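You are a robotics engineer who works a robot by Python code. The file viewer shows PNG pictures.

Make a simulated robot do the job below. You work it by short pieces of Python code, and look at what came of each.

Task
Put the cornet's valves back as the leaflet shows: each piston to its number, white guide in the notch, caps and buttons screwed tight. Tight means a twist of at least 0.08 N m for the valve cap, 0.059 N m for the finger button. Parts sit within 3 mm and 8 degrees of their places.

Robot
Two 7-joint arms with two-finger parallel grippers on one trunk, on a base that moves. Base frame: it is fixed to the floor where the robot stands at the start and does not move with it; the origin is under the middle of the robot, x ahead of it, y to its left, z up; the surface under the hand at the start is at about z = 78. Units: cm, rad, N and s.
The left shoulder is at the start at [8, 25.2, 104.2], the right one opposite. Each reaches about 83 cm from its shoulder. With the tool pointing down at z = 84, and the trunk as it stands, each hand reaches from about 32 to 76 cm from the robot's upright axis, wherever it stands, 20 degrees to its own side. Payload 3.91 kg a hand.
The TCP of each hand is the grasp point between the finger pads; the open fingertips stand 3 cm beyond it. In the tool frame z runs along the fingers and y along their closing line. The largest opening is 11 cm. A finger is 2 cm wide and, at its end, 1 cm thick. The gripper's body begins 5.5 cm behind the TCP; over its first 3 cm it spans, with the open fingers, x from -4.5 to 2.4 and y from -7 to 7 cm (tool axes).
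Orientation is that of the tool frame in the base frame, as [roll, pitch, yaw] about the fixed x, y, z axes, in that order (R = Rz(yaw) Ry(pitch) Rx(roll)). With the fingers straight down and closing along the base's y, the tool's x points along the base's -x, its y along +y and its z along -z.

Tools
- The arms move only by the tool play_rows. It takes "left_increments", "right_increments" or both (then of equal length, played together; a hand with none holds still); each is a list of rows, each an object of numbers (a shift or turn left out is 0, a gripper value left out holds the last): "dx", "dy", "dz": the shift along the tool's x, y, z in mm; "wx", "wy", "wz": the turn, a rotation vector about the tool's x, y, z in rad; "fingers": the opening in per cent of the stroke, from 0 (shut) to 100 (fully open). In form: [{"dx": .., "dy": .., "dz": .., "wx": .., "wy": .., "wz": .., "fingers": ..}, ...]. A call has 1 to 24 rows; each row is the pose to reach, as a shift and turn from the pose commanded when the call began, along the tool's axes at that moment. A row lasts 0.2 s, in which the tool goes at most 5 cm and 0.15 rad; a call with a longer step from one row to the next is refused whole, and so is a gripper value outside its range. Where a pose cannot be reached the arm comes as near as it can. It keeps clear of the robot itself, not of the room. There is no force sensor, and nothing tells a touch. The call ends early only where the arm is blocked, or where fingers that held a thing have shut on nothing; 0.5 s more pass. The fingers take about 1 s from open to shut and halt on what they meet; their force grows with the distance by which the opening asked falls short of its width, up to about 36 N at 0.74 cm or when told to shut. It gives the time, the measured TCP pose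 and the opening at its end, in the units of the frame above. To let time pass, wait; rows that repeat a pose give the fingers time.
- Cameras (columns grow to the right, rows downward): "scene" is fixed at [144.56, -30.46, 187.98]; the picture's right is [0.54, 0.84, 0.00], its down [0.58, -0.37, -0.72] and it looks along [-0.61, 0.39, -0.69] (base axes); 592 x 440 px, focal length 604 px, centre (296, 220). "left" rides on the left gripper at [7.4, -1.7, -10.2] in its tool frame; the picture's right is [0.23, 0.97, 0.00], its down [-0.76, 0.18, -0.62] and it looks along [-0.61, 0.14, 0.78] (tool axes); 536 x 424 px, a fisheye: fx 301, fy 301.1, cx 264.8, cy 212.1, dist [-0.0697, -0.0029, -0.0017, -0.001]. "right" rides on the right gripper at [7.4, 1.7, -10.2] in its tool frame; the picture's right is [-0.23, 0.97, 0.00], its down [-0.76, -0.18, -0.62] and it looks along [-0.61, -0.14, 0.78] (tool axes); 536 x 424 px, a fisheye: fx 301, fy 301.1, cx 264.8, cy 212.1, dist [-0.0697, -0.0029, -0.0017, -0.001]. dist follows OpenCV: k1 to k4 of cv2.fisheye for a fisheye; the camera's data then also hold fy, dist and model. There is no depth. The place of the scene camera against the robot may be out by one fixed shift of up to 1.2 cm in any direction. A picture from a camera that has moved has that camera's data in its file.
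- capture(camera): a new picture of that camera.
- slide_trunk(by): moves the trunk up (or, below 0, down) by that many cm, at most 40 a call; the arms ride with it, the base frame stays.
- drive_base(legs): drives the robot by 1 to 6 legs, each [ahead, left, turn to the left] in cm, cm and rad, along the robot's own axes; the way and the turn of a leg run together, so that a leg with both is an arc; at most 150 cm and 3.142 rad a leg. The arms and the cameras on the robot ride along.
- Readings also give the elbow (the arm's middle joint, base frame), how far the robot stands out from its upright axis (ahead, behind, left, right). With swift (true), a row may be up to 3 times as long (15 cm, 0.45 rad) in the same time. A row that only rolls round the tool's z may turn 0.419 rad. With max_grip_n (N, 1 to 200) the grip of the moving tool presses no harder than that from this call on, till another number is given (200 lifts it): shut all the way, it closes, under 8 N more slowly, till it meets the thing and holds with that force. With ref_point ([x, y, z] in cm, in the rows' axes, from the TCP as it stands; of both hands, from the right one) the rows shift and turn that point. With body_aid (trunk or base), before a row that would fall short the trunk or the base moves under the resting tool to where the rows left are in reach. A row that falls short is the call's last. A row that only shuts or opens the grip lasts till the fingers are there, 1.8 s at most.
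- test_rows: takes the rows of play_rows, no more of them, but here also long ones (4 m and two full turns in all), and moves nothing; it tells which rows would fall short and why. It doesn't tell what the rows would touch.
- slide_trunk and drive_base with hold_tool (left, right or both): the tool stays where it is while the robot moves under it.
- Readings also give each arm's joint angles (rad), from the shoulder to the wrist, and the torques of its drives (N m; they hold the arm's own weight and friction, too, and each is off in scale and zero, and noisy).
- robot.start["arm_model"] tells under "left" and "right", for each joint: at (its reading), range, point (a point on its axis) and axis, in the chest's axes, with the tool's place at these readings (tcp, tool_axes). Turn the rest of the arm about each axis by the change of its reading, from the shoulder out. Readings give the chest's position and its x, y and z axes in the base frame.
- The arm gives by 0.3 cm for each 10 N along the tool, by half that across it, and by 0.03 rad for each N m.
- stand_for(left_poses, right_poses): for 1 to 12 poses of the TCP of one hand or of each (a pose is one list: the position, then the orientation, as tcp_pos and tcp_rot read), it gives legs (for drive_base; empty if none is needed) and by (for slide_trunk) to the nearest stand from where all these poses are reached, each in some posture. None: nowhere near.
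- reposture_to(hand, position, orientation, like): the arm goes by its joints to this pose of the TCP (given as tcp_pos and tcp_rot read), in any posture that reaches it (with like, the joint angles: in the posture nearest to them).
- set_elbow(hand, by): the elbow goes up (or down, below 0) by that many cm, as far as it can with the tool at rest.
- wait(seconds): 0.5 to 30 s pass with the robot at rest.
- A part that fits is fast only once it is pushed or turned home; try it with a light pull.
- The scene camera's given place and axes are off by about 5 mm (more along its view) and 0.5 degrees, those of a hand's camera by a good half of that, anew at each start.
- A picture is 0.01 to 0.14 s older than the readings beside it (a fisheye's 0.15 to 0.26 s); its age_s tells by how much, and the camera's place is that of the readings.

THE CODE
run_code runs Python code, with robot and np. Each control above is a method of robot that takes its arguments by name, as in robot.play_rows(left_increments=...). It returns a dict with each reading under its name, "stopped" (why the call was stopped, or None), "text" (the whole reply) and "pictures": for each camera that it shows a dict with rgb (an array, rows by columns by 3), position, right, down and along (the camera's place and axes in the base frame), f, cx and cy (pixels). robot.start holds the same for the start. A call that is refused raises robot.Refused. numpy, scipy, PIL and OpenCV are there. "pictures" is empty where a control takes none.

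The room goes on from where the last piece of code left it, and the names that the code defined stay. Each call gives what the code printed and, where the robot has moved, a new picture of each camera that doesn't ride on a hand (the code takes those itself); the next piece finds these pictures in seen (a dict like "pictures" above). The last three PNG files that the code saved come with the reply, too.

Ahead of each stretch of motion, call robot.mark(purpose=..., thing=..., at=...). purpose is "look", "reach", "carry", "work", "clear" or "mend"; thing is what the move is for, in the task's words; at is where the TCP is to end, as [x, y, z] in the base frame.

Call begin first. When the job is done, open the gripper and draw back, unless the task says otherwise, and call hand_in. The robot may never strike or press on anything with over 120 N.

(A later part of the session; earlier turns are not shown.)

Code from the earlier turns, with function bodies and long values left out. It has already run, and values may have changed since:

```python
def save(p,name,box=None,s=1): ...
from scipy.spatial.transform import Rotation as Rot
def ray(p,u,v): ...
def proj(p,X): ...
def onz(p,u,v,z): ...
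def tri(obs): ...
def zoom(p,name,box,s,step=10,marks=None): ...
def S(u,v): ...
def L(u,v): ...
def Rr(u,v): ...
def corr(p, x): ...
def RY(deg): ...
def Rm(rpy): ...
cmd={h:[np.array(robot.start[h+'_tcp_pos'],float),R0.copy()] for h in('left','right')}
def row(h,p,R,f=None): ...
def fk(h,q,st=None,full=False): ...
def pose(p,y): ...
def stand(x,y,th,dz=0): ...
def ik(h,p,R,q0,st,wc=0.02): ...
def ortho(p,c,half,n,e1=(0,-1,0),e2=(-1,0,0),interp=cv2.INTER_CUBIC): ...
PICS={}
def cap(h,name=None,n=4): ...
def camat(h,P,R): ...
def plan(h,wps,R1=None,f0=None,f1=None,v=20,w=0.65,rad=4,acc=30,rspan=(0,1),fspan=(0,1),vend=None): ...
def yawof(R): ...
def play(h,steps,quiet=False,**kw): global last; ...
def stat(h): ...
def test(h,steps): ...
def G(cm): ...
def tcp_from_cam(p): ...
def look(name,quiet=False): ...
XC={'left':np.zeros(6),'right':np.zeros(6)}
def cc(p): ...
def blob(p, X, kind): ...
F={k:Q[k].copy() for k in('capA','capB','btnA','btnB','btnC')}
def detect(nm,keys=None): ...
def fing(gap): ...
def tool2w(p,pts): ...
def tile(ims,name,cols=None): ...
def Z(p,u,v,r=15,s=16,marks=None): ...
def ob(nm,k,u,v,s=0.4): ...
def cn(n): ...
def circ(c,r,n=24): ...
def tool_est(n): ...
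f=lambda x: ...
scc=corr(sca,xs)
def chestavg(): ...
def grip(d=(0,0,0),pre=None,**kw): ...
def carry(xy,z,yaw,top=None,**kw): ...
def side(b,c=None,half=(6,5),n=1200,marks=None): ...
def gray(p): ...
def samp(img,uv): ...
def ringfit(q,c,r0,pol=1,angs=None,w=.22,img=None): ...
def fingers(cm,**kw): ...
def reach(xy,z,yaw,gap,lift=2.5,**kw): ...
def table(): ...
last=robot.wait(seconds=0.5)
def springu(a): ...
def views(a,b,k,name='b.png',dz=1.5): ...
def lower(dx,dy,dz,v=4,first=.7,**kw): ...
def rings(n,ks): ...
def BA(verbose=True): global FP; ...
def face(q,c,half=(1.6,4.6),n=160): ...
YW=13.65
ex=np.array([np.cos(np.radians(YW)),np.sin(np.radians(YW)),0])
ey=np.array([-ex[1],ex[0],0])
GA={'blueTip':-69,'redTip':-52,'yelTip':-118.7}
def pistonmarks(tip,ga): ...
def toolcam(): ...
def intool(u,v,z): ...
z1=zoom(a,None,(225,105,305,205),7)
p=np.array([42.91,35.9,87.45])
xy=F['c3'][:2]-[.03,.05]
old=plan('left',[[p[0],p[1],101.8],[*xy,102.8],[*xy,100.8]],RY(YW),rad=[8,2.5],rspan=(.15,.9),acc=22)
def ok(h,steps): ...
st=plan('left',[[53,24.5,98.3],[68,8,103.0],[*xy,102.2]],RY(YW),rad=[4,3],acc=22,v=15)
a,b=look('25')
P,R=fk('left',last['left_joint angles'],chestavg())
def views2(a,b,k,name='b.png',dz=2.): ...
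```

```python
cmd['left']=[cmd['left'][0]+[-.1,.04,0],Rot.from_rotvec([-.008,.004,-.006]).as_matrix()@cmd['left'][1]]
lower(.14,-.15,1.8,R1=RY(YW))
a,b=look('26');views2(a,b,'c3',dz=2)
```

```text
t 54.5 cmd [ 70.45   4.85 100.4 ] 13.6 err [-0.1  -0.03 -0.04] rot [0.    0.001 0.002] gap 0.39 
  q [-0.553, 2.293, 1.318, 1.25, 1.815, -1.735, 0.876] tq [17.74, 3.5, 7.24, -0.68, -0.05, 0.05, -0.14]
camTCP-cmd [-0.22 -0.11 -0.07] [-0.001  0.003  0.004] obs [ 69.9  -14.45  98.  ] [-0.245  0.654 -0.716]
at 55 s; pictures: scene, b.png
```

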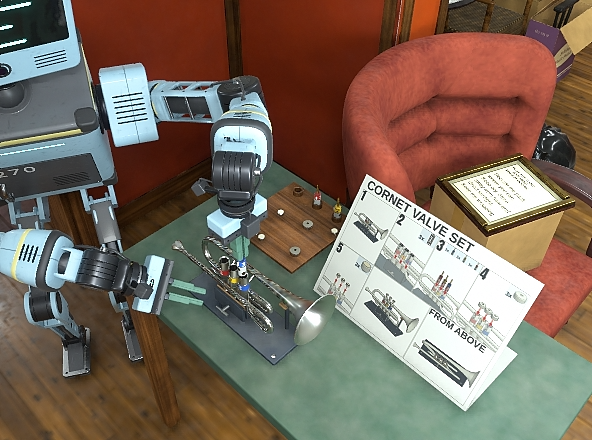

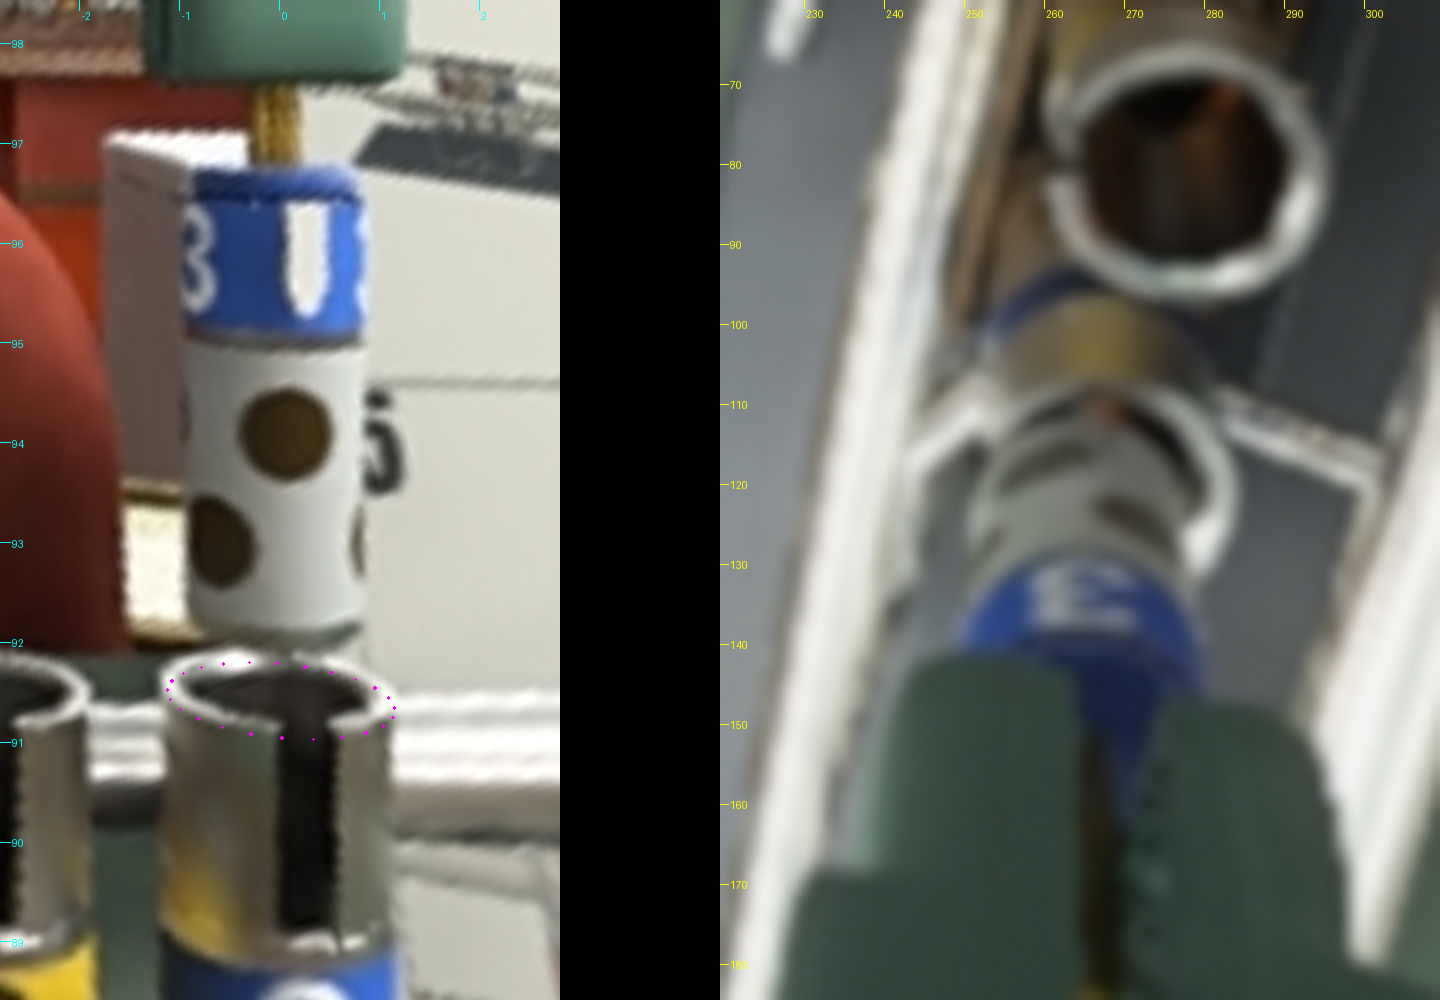

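```python
def camfk(a,z=None):
    P,R=fk('left',a['st']['left_joint angles'],chestavg())
    R=Rot.from_matrix([R,Rm(a['st']['left_tcp_rot']),tcp_from_cam(a)[1]]).mean().as_matrix()
    P=P.copy();P[2]=(P[2]+a['cmd'][0][2])/2 if z is None else z
    q=corr(camat('left',P,R),XC['left']);q['rgb']=a['rgb'];return q,P,R
def where(a,k,use,zt=8.6,angs=None):
    q,P,R=camfk(a);ds=[]
    for kk in use:
        c,r,e=ringfit(q,F[kk],.87,angs=angs);ds.append(F[kk]-c);print(' ',kk,(F[kk]-c).round(3),round(r,3),round(e,3))
    d=np.mean(ds,0) if ds else 0
    X=P+d+R@[0,0,zt]-F[k];print('tool axis rel',k,'x',round(X@ex,3),'y',round(X@ey,3),'z',round(X[2],2),'tilt',Rot.from_matrix(R@RY(YW).T).as_rotvec())
    return X
where(PICS['L25'],'c3',['c1','c2']);where(a,'c3',['c1','c2'])
```

```text
c1 [-0.166 -0.019  0.   ] 0.865 0.018
  c2 [-0.201  0.012  0.   ] 0.863 0.016
tool axis rel c3 x -0.344 y 0.018 z 2.19 tilt [-0.008  0.004 -0.006]
  c1 [-0.054 -0.114  0.   ] 0.857 0.015
  c2 [-0.021 -0.1    0.   ] 0.856 0.01
tool axis rel c3 x -0.128 y -0.188 z 0.39 tilt [-0.     0.001  0.003]
at 55 s; pictures: none, as the robot has not moved
```

```python
def seq(dx,dy,zs,R=None,**kw):
    p=cmd['left'][0]+dx*ex+dy*ey;R=cmd['left'][1] if R is None else R
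    play('left',[(p-[0,0,z],R,None) for z in zs],**kw)
seq(.08,.15,[.1,.25,.5,.8,1.15,1.5])
a,b=look('27');views2(a,b,'c3',dz=2);where(a,'c3',['c1','c2'])
```

```text
t 56.0 cmd [70.5   5.01 98.9 ] 13.6 err [-0.18 -0.11 -0.13] rot [0.001 0.001 0.002] gap 0.39 
  q [-0.571, 2.279, 1.307, 1.276, 1.81, -1.703, 0.885] tq [18.01, 3.28, 6.92, -0.49, -0.12, 0.03, -0.09]
camTCP-cmd [-0.07 -0.02  0.01] [-0.     0.001  0.001] obs [ 69.9  -14.44  98.  ] [-0.245  0.654 -0.716]
  c1 [-0.012  0.061  0.   ] 0.864 0.011
  c2 [0.059 0.091 0.   ] 0.858 0.01
tool axis rel c3 x -0.032 y 0.007 z -1.12 tilt [0.    0.001 0.002]
at 56 s; pictures: scene, b.png
```

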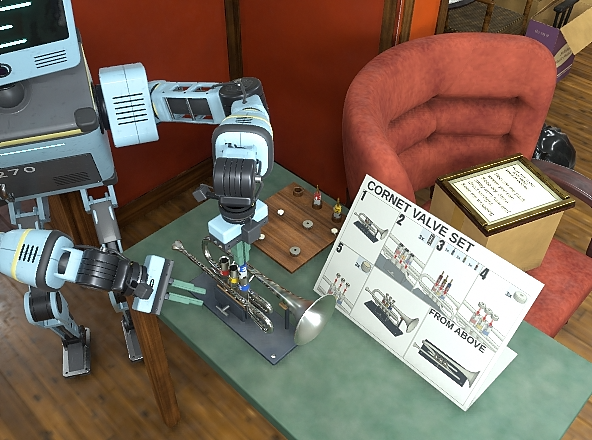

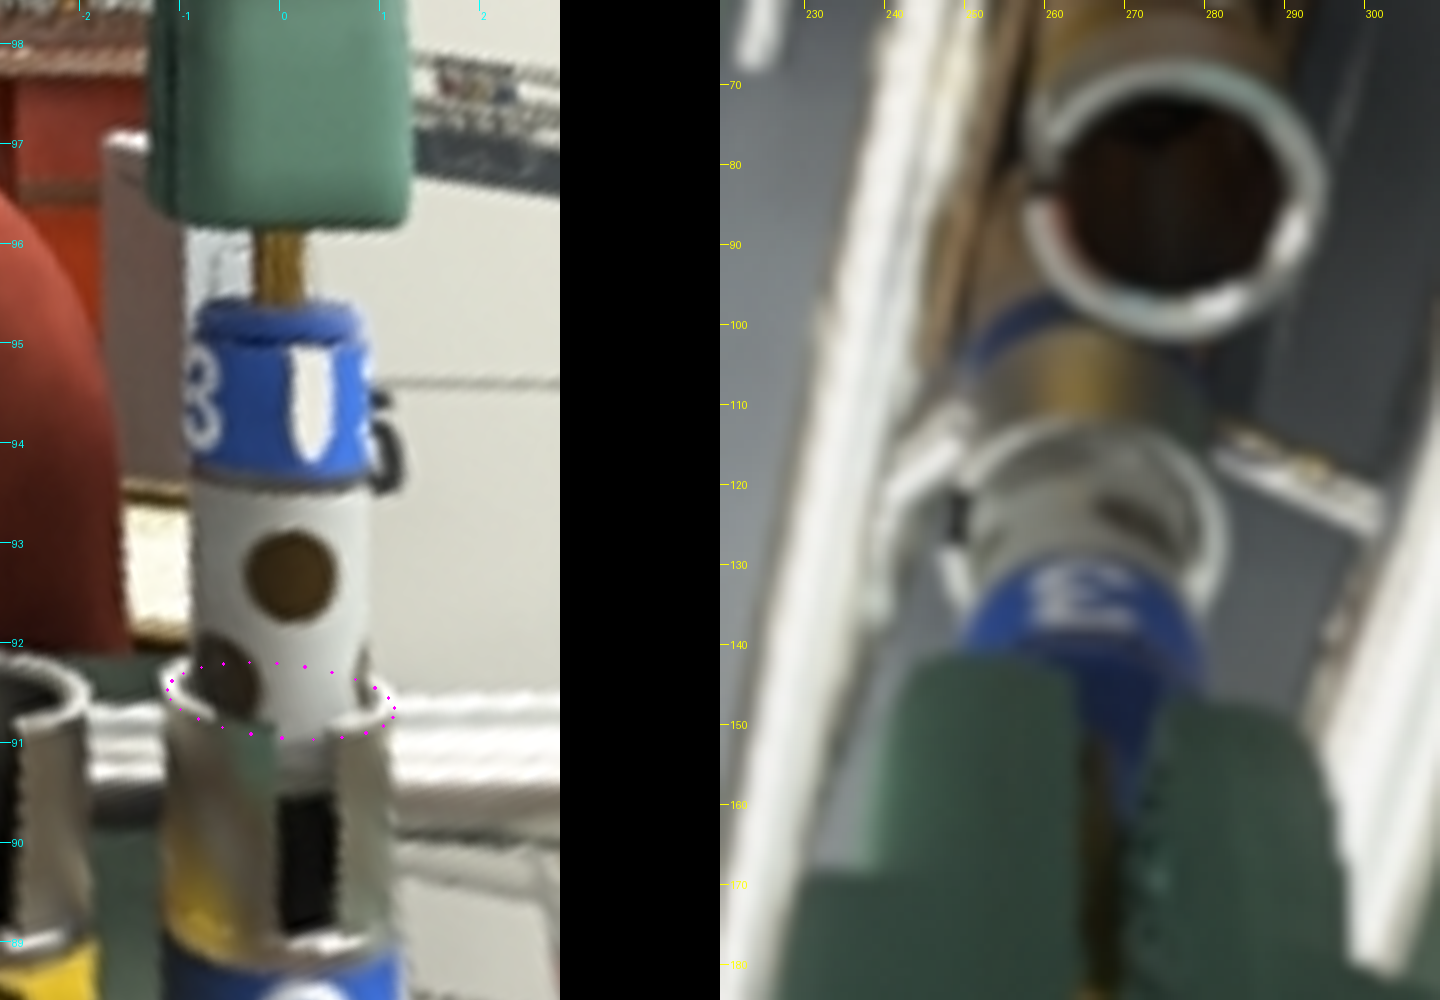

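```python
seq(0,0,[.3,.8,1.4,2.0,2.5,2.85,3.1,3.3])
a,b=look('28');views2(a,b,'c3',dz=2);where(a,'c3',['c1','c2'])
```

```text
t 58.0 cmd [70.5   5.01 95.6 ] 13.6 err [-0.13 -0.04 -0.03] rot [0.    0.001 0.002] gap 0.39 
  q [-0.634, 2.255, 1.321, 1.316, 1.777, -1.653, 0.901] tq [17.78, 3.15, 7.16, -0.2, -0.04, 0.02, -0.02]
camTCP-cmd [-0.1  -0.05  0.18] [-0.001  0.001  0.002] obs [ 69.9  -14.45  98.01] [-0.245  0.654 -0.716]
  c1 [0.006 0.046 0.   ] 0.871 0.013
  c2 [0.053 0.053 0.   ] 0.86 0.008
tool axis rel c3 x 0.012 y -0.014 z -4.37 tilt [-0.     0.     0.002]
at 58 s; pictures: scene, b.png
```

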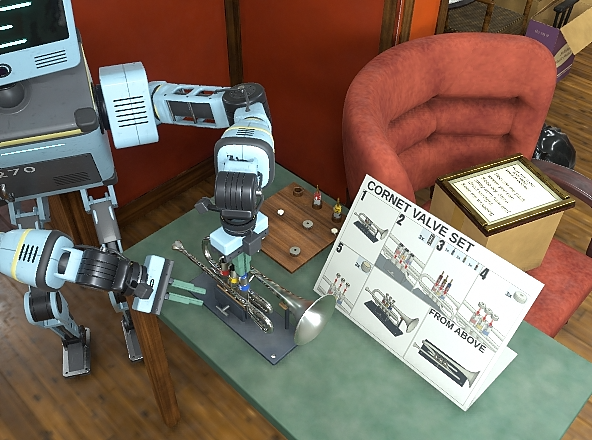

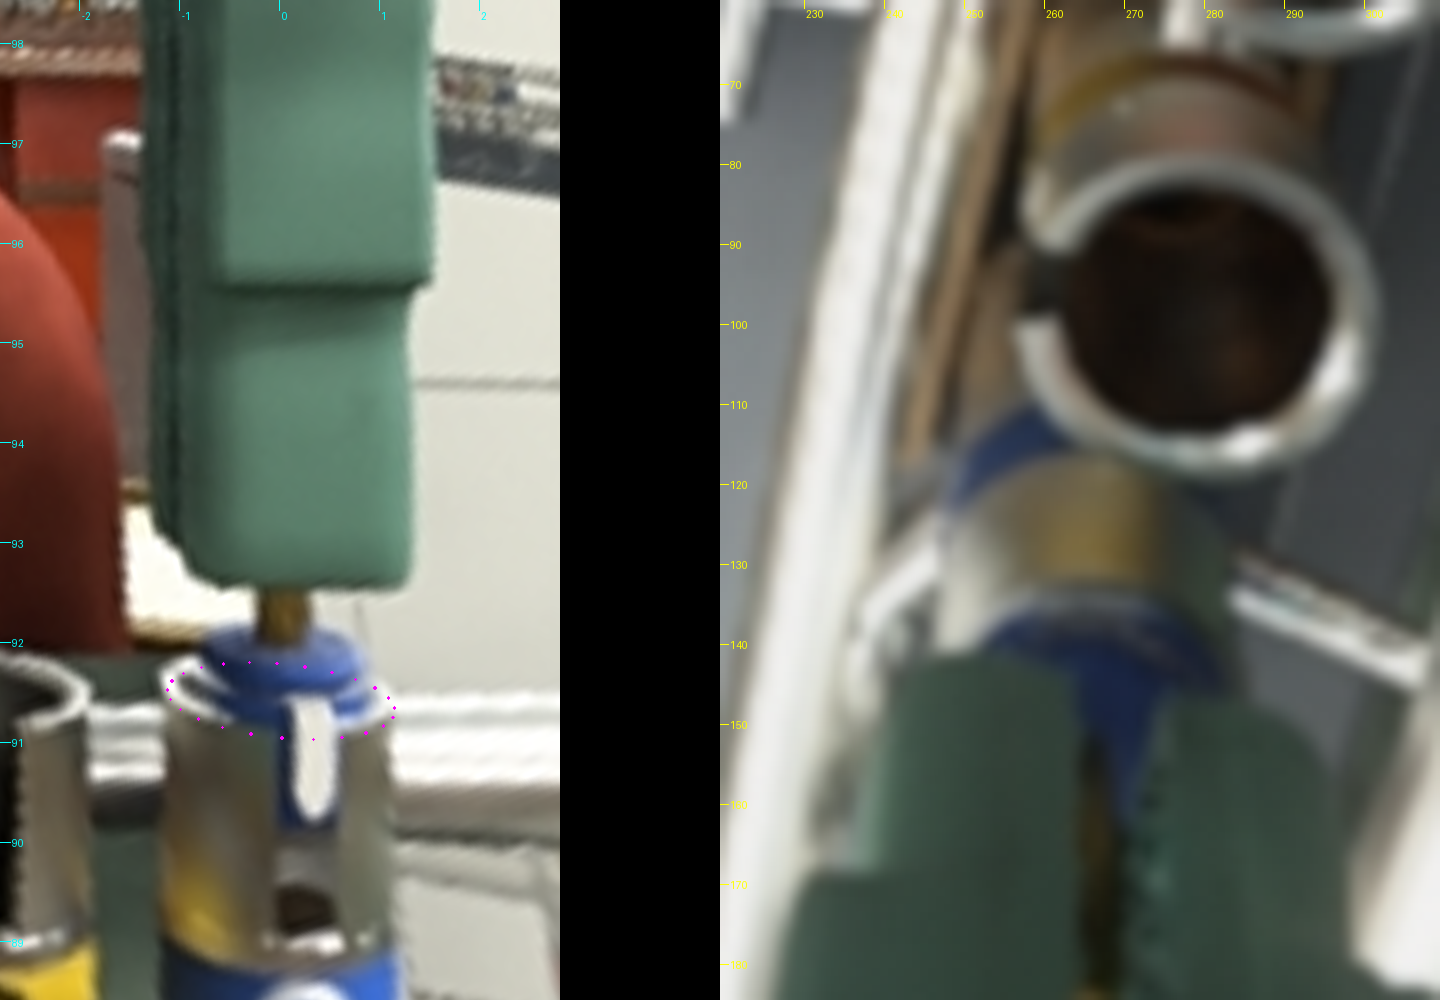

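```python
robot.mark(purpose='clear',thing='piston 3',at=cmd['left'][0].round(1).tolist())
fingers(2.2)
a,b=look('29');views2(a,b,'c3',dz=1)
k='yelTip';yaw=YW+GA[k]-(YW-90);xy=F[k][:2]+[.05,0];print(yaw)
def reachplan(xy,z,yaw,gap,lift=2.5,**kw):
    p=cmd['left'][0]
    return plan('left',[[p[0],p[1],p[2]+lift],[xy[0],xy[1],max(p[2]+lift-3,z+3)],[xy[0],xy[1],z]],RY(yaw),rad=[1.5,7],rspan=(.1,.85),f1=G(gap),fspan=(.2,1),**kw)
st=reachplan(xy,90.6,yaw,2.2,4.5)
print(ok('left',st+[(np.array([*xy,87.4]),RY(yaw),None)]))
```

```text
t 58.6 cmd [70.5   5.01 95.6 ] 13.6 err [-0.13 -0.03 -0.04] rot [0.    0.001 0.002] gap 2.18 
  q [-0.634, 2.255, 1.321, 1.314, 1.777, -1.653, 0.901] tq [17.72, 3.28, 7.34, -0.63, -0.09, -0.05, -0.07]
camTCP-cmd [-0.1  -0.05  0.17] [-0.001  0.001  0.003] obs [ 69.89 -14.45  98.01] [-0.245  0.654 -0.716]
-28.700000000000003
True
at 59 s; pictures: scene, b.png
```

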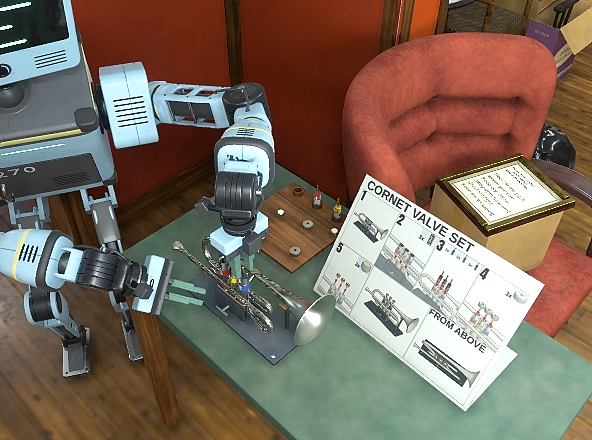

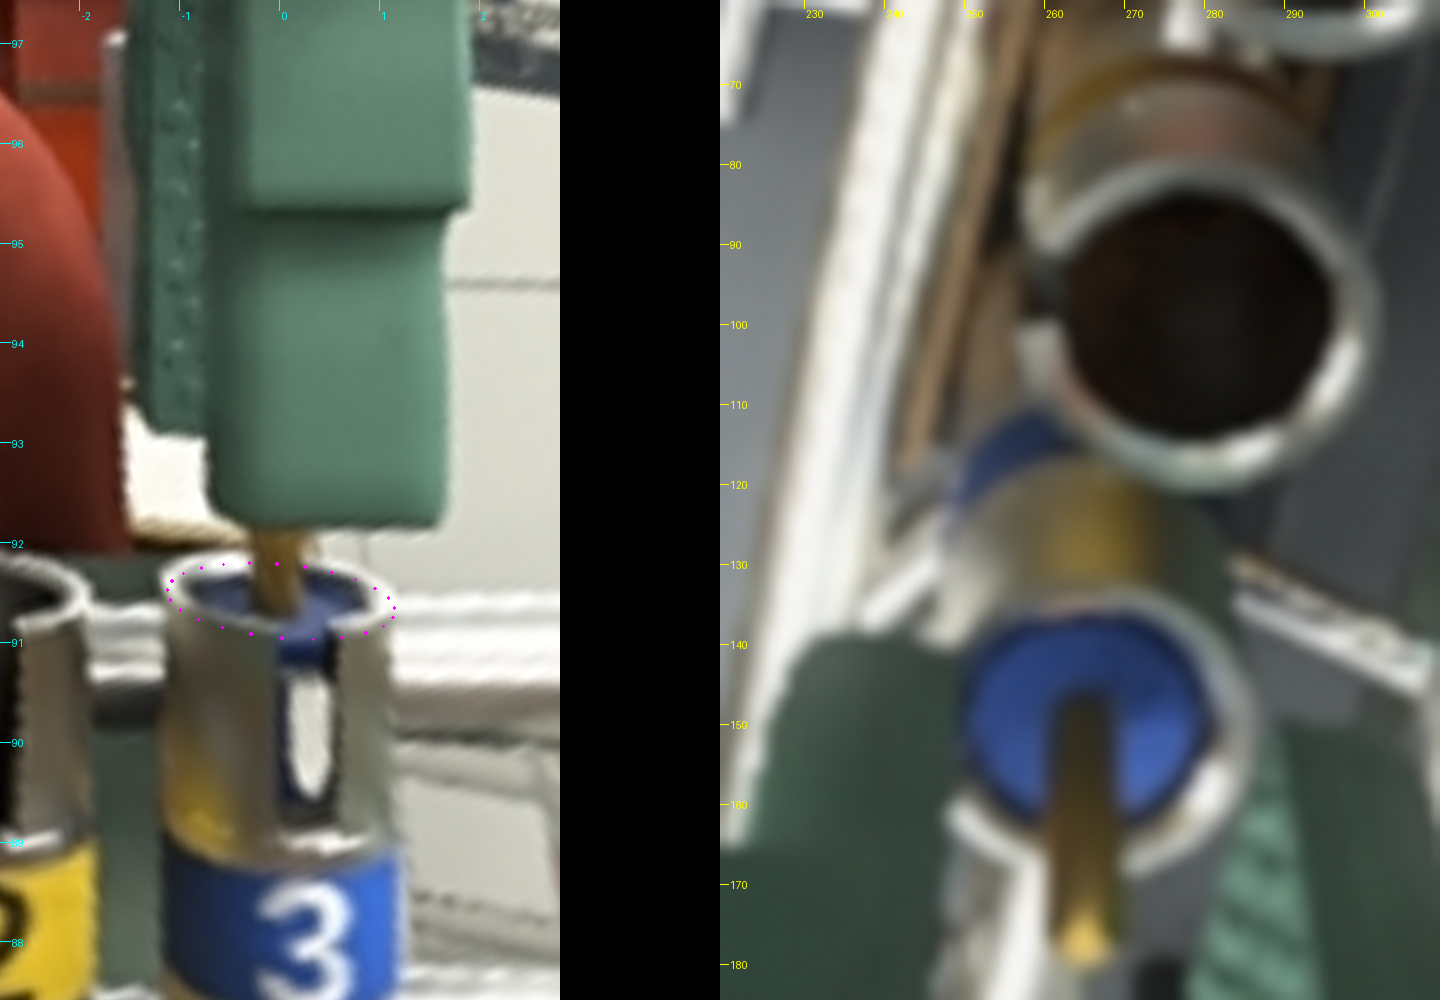

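```python
LC,e=tri([(scc,366.3,173.6),(cn('R2'),33.5,67)]);print(LC,e)
def clear_leaf(st):
    return min(np.linalg.norm((s[0]+s[1]@[x,y,0]-LC)[:2]) for s in st for x in(-4.5,2.4) for y in(-7,0,7))
p=cmd['left'][0]
st=plan('left',[p+[0,0,4.5],[56.5,29,98],[*xy,95],[*xy,90.6]],RY(yaw),rad=[1.5,8,3],rspan=(.1,.9),f1=G(2.2))
print(clear_leaf(st));assert clear_leaf(st)>3.5 and ok('left',st)
robot.mark(purpose='reach',thing='piston 2',at=[*xy.round(1),87.4])
play('left',st)
a,b=look('30');q=cc(a)
save(a,'a.png',None,2);zoom(q,'b.png',(220,100,320,200),10,marks=proj(q,pistonmarks(F[k],GA[k])))
side(b,F['c2']+[0,0,1],(5,3.5),1000).save('c.png')
```

```text
[ 69.368  36.614 104.343] [array([0.3, 0.5]), array([-0.6,  0.5])]
5.9159403461255495
t 62.2 cmd [56.69 39.19 90.6 ] -28.7 err [-0.4  -0.08  0.33] rot [ 0.004 -0.003 -0.001] gap 2.18 
  q [-0.342, 1.499, 1.159, 1.379, 1.48, -1.787, -0.515] tq [6.62, 10.5, 7.46, 1.8, -0.09, -0.05, -0.16]
camTCP-cmd [-0.3  -0.1   0.33] [ 0.003 -0.001  0.001] obs [ 69.89 -14.45  98.01] [-0.245  0.654 -0.716]
at 62 s; pictures: scene, a.png, b.png, c.png
```

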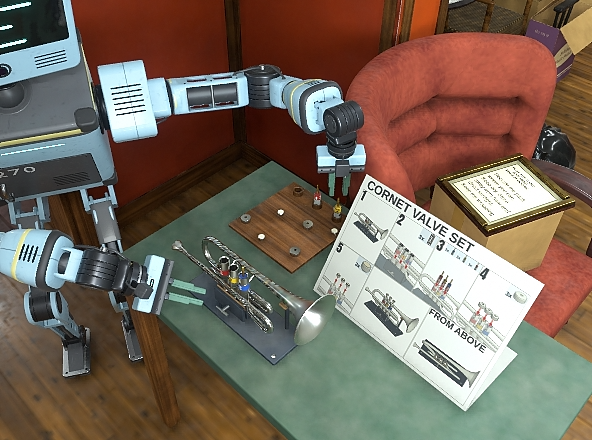

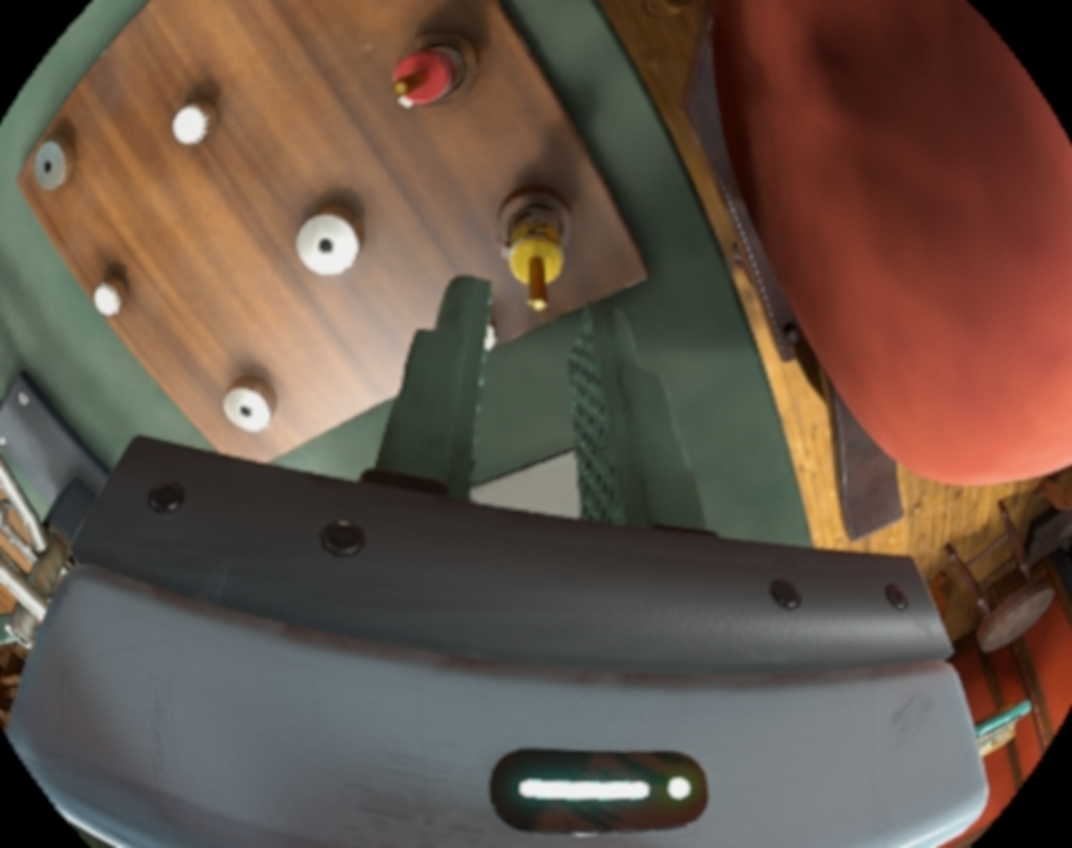

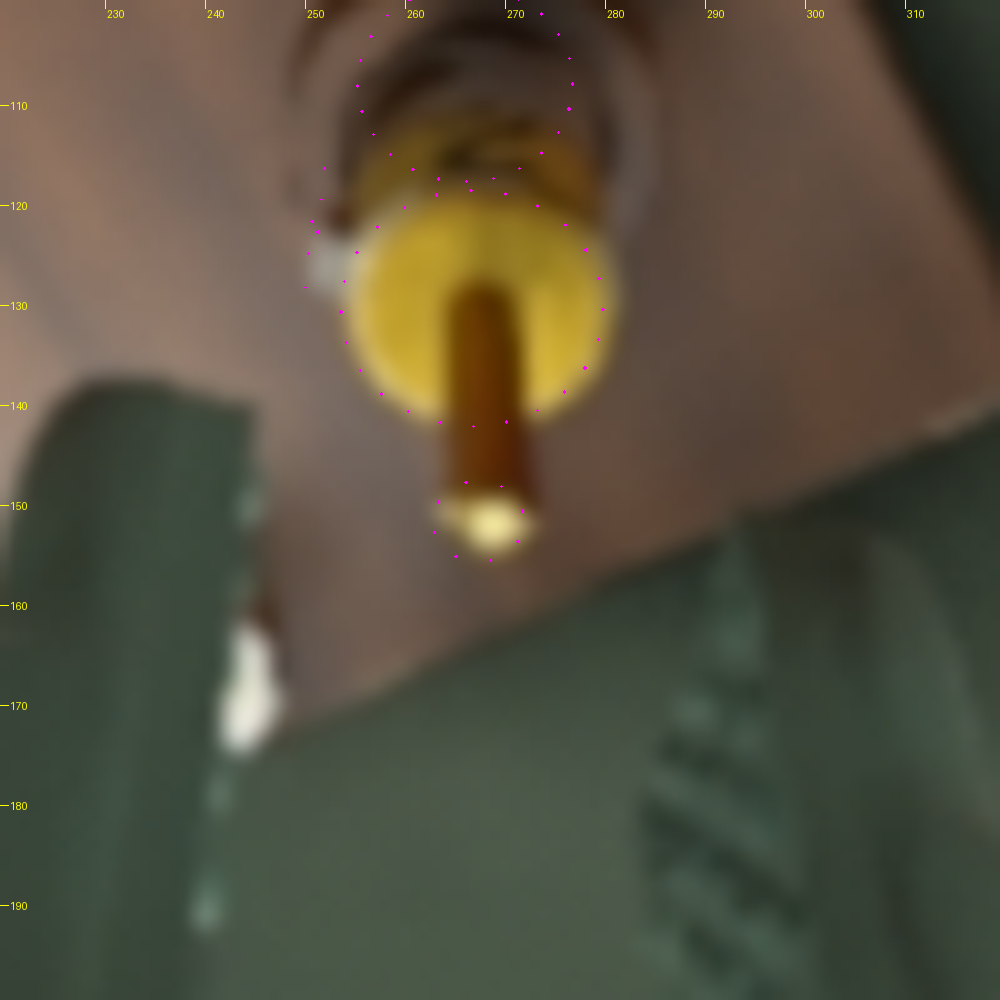

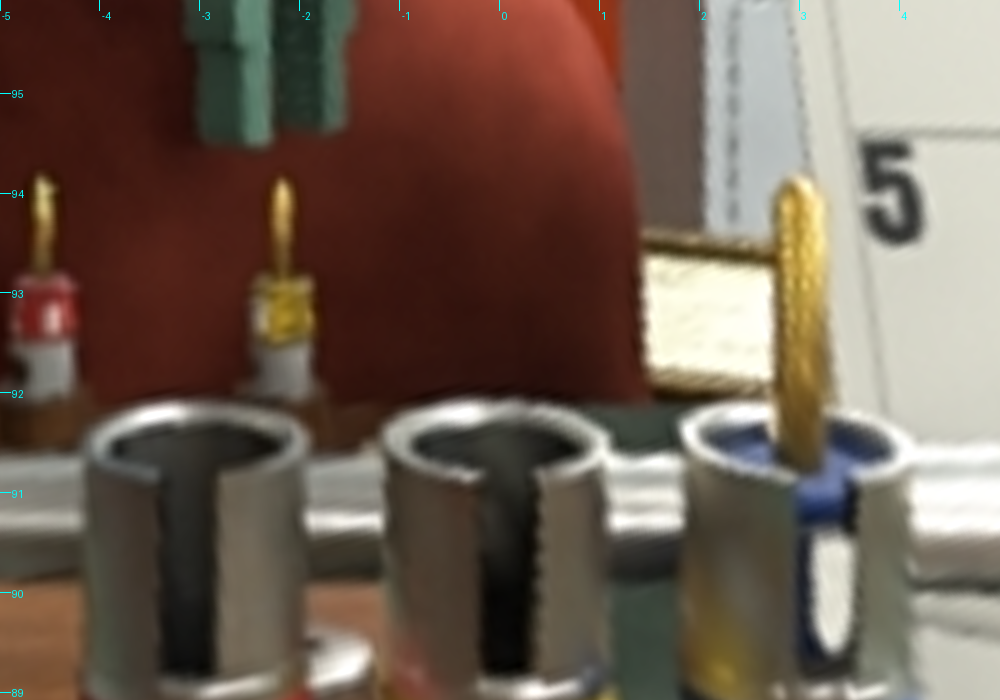

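```python
ob('L30','yelTip',268.5,151.8,.3);detect('L30',['capB']);ob('L30','redTip',199.5,43.3,.6)
P,R=fk('left',last['left_joint angles'],chestavg());print(P-cmd['left'][0])
d=intool(268.3,151.8,P[2]-86.47);print(d);d[2]=0
play('left',plan('left',[cmd['left'][0]+cmd['left'][1]@d-[0,0,P[2]-87.42]],v=8,acc=15,f1=G(1.6)))
a,b=look('31');zoom(a,'a.png',(220,105,320,205),10,marks=proj(toolcam(),np.vstack([circ([0,0,1],.25,8),circ([0,0,4],.83)])))
def carryplan(xy,z,yaw,via,**kw):
    p=cmd['left'][0]
    return plan('left',[[p[0],p[1],via[0][2]-1.5]]+via+[[xy[0],xy[1],z]],RY(yaw),**{**dict(rad=[5]+[6]*(len(via)-1)+[2],rspan=(.15,.85),acc=22),**kw})
xy=F['c2'][:2]+[.1,.0]
st=carryplan(xy,100.5,YW,[[57,26,99],[*xy,103.5]]);print(clear_leaf(st),ok('left',st),len(st));print(np.array([s[0] for s in st]).round(1))
```

```text
L30 capB [162.27 122.27] 1.272 [-0.62 -1.19] 
[-0.289 -0.054  0.304]
[-0.139  0.239  4.434]
t 63.4 cmd [56.93 39.34 87.12] -28.7 err [-0.28 -0.16  0.18] rot [ 0.004 -0.002 -0.001] gap 1.51 
  q [-0.375, 1.492, 1.084, 1.377, 1.499, -1.681, -0.515] tq [6.41, 10.07, 7.81, 1.81, -0.1, 0.02, -0.11]
camTCP-cmd [-0.3  -0.07  0.12] [0.002 0.    0.   ] obs [ 69.89 -14.45  98.01] [-0.245  0.654 -0.716]
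6.116742071454901 True 17
[[ 56.9  39.3  87.7]
 [ 56.9  39.3  89. ]
 [ 56.9  39.3  91.2]
 [ 56.9  39.2  94.2]
 [ 56.9  37.1  97.2]
 [ 57.   33.3  98.2]
 [ 57.1  29.5  98.6]
 [ 57.8  25.7  99.2]
 [ 59.   22.1  99.8]
 [ 60.6  18.6 100.5]
 [ 62.3  15.2 101.2]
 [ 64.   11.7 102. ]
 [ 65.6   8.4 102.6]
 [ 66.8   5.8 103.2]
 [ 67.6   4.3 102.2]
 [ 67.6   4.3 101. ]
 [ 67.6   4.3 100.5]]
at 63 s; pictures: scene, a.png
```

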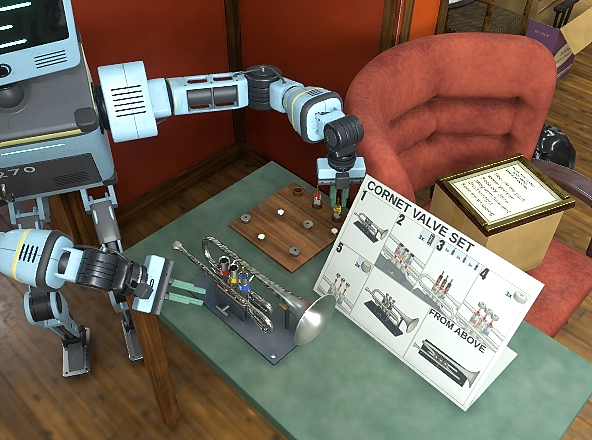

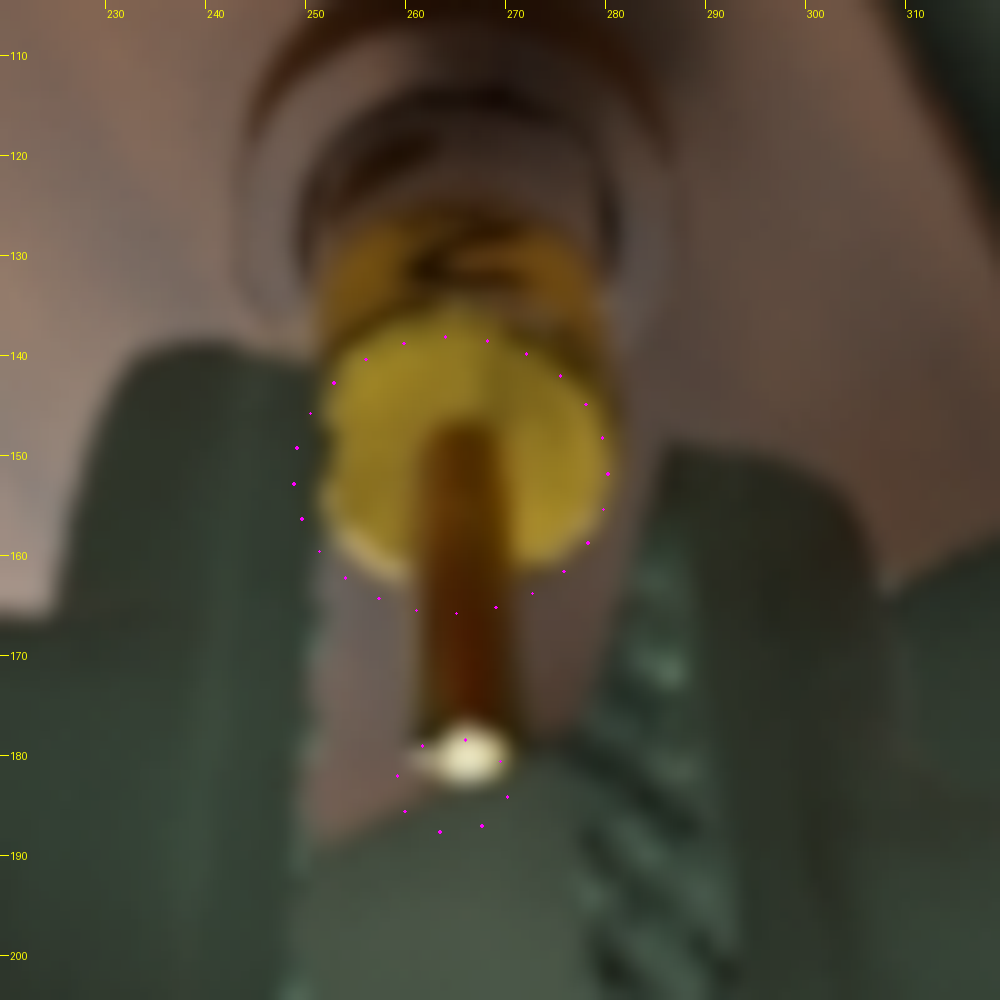

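```python
grip();assert .2<last['left_finger_gap']<.6
a,b=look('32');z1=zoom(a,None,(225,105,305,205),7)
xy=F['c2'][:2]+.2*ex[:2]
st=carryplan(xy,100.7,YW,[[57,26,99],[*xy,103.5]]);assert ok('left',st)
robot.mark(purpose='carry',thing='piston 2',at=[67.5,4.3,95.4])
play('left',st)
a,b=look('33');views2(a,b,'c2');where(a,'c2',['c1'])
tile([z1,zoom(a,None,(225,105,305,205),7)],'a.png')
```

```text
t 64.8 cmd [56.93 39.34 87.12] -28.7 err [-0.28 -0.16  0.19] rot [ 0.004 -0.003 -0.001] gap 0.41 
  q [-0.375, 1.492, 1.084, 1.377, 1.499, -1.681, -0.517] tq [6.61, 10.52, 7.51, 1.23, -0.07, -0.04, -0.15]
camTCP-cmd [-0.31 -0.07  0.13] [ 0.002 -0.     0.   ] obs [ 69.89 -14.45  98.  ] [-0.245  0.654 -0.716]
t 68.6 cmd [ 67.69   4.31 100.7 ] 13.7 err [-0.15 -0.18  0.19] rot [ 0.007 -0.001  0.004] gap 0.41 
  q [-0.457, 2.25, 1.222, 1.4, 1.874, -1.702, 0.962] tq [16.66, 4.18, 7.06, -1.49, -0.07, 0.08, -0.15]
camTCP-cmd [-0.14 -0.28  0.13] [0.004 0.001 0.004] obs [ 69.89 -14.45  98.  ] [-0.245  0.654 -0.716]
  c1 [-0.005  0.064  0.   ] 0.861 0.01
tool axis rel c2 x 0.097 y -0.052 z 0.74 tilt [ 0.005 -0.     0.004]
at 69 s; pictures: scene, b.png, a.png
```

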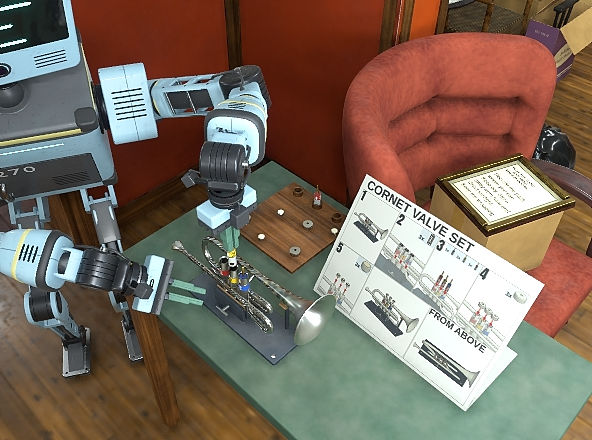

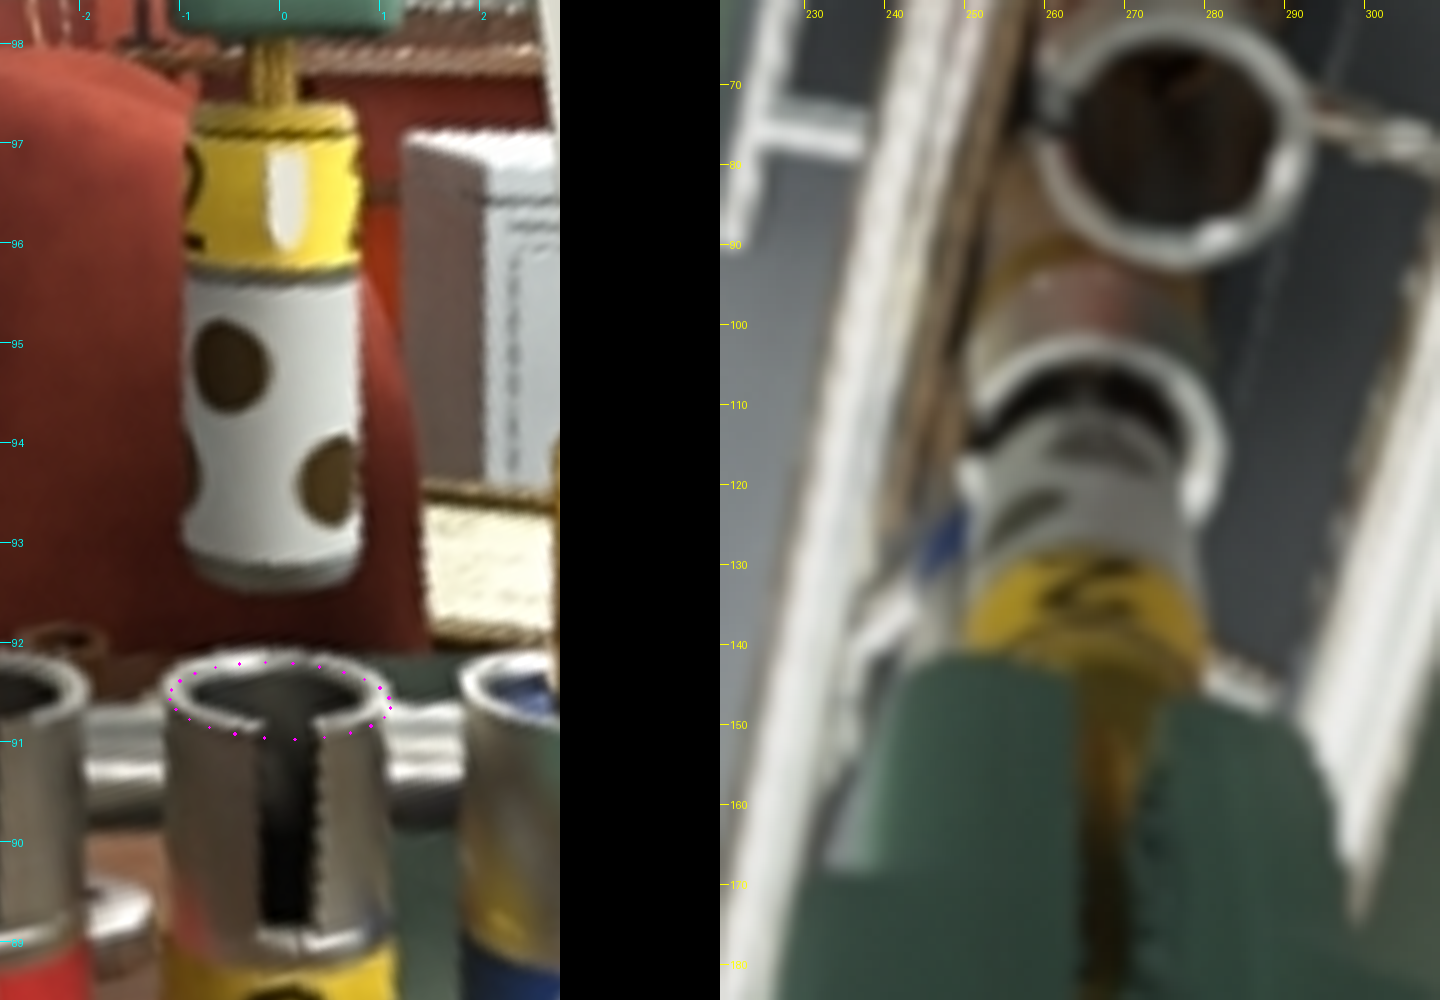

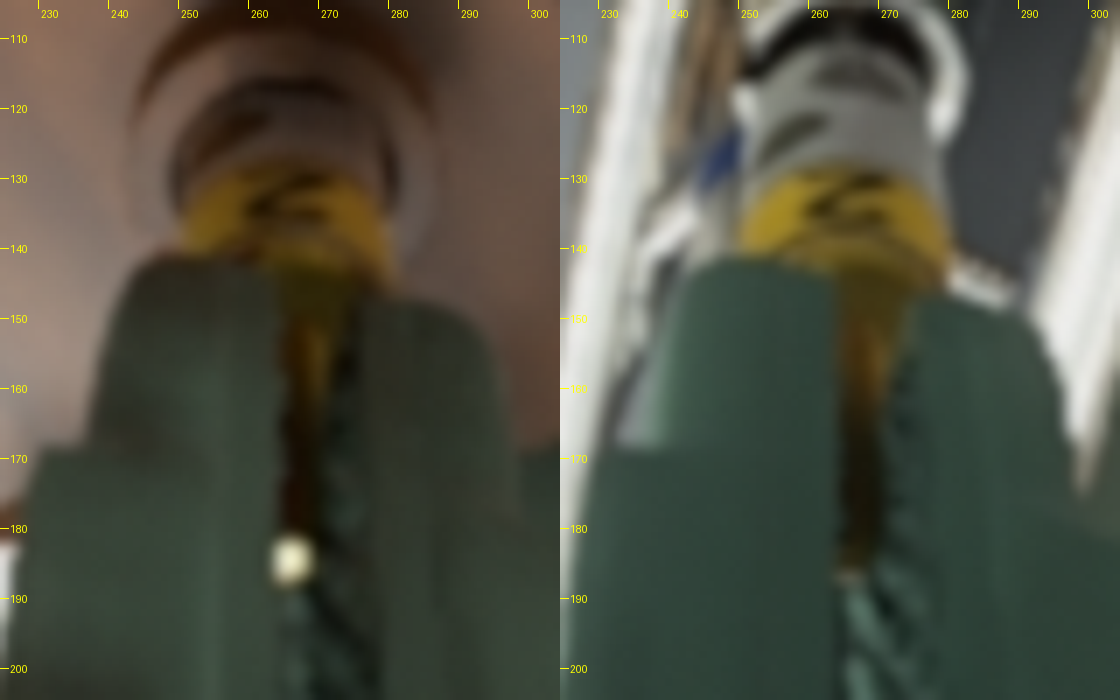

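```python
cmd['left'][1]=Rot.from_rotvec([.003,0,.002]).as_matrix()@cmd['left'][1]
seq(.05,.07,[.2,.5,.8,1.05,1.3,1.6,1.95,2.3],R=RY(YW-1.5))
a,b=look('34');views2(a,b,'c2');where(a,'c2',['c1'])
```

```text
t 70.6 cmd [67.73  4.39 98.4 ] 12.2 err [-0.12 -0.19  0.02] rot [0.004 0.001 0.004] gap 0.41 
  q [-0.485, 2.232, 1.203, 1.431, 1.859, -1.653, 0.944] tq [16.67, 4.38, 7.29, -1.25, -0.09, 0.12, -0.13]
camTCP-cmd [-0.15 -0.21  0.02] [0.004 0.003 0.003] obs [ 69.89 -14.44  98.01] [-0.245  0.654 -0.716]
  c1 [-0.01   0.036  0.   ] 0.855 0.009
tool axis rel c2 x 0.186 y 0.023 z -1.58 tilt [ 0.004  0.001 -0.022]
at 71 s; pictures: scene, b.png
```

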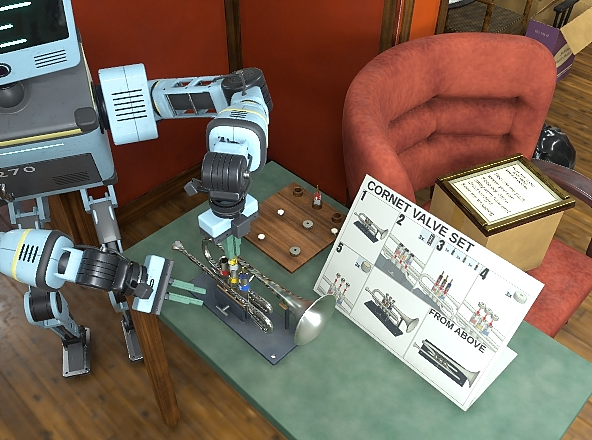

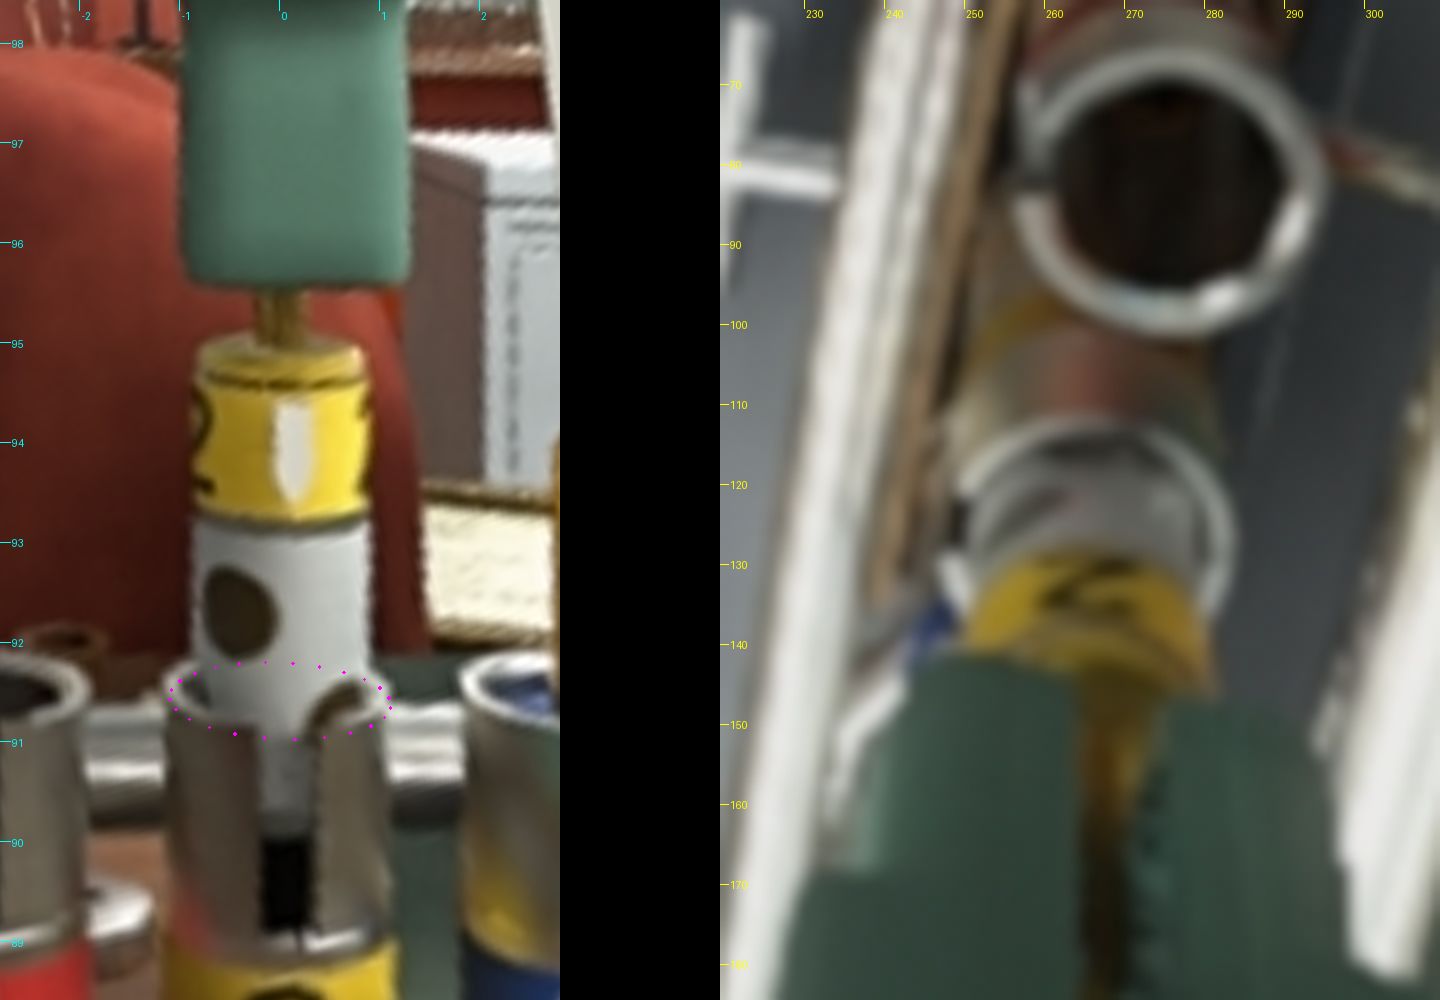

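```python
seq(-.06,0,[.3,.8,1.4,1.9,2.3,2.65,2.9,3.1])
a,b=look('35');views2(a,b,'c2',dz=1)
```

```text
t 72.4 cmd [67.67  4.38 95.3 ] 12.2 err [-0.14 -0.18 -0.  ] rot [0.004 0.001 0.004] gap 0.41 
  q [-0.524, 2.215, 1.176, 1.468, 1.84, -1.588, 0.956] tq [16.77, 4.66, 7.77, -1.03, -0.09, 0.0, -0.16]
camTCP-cmd [ 0.03 -0.08  0.14] [0.004 0.    0.004] obs [ 69.9  -14.44  98.  ] [-0.245  0.654 -0.716]
at 72 s; pictures: scene, b.png
```

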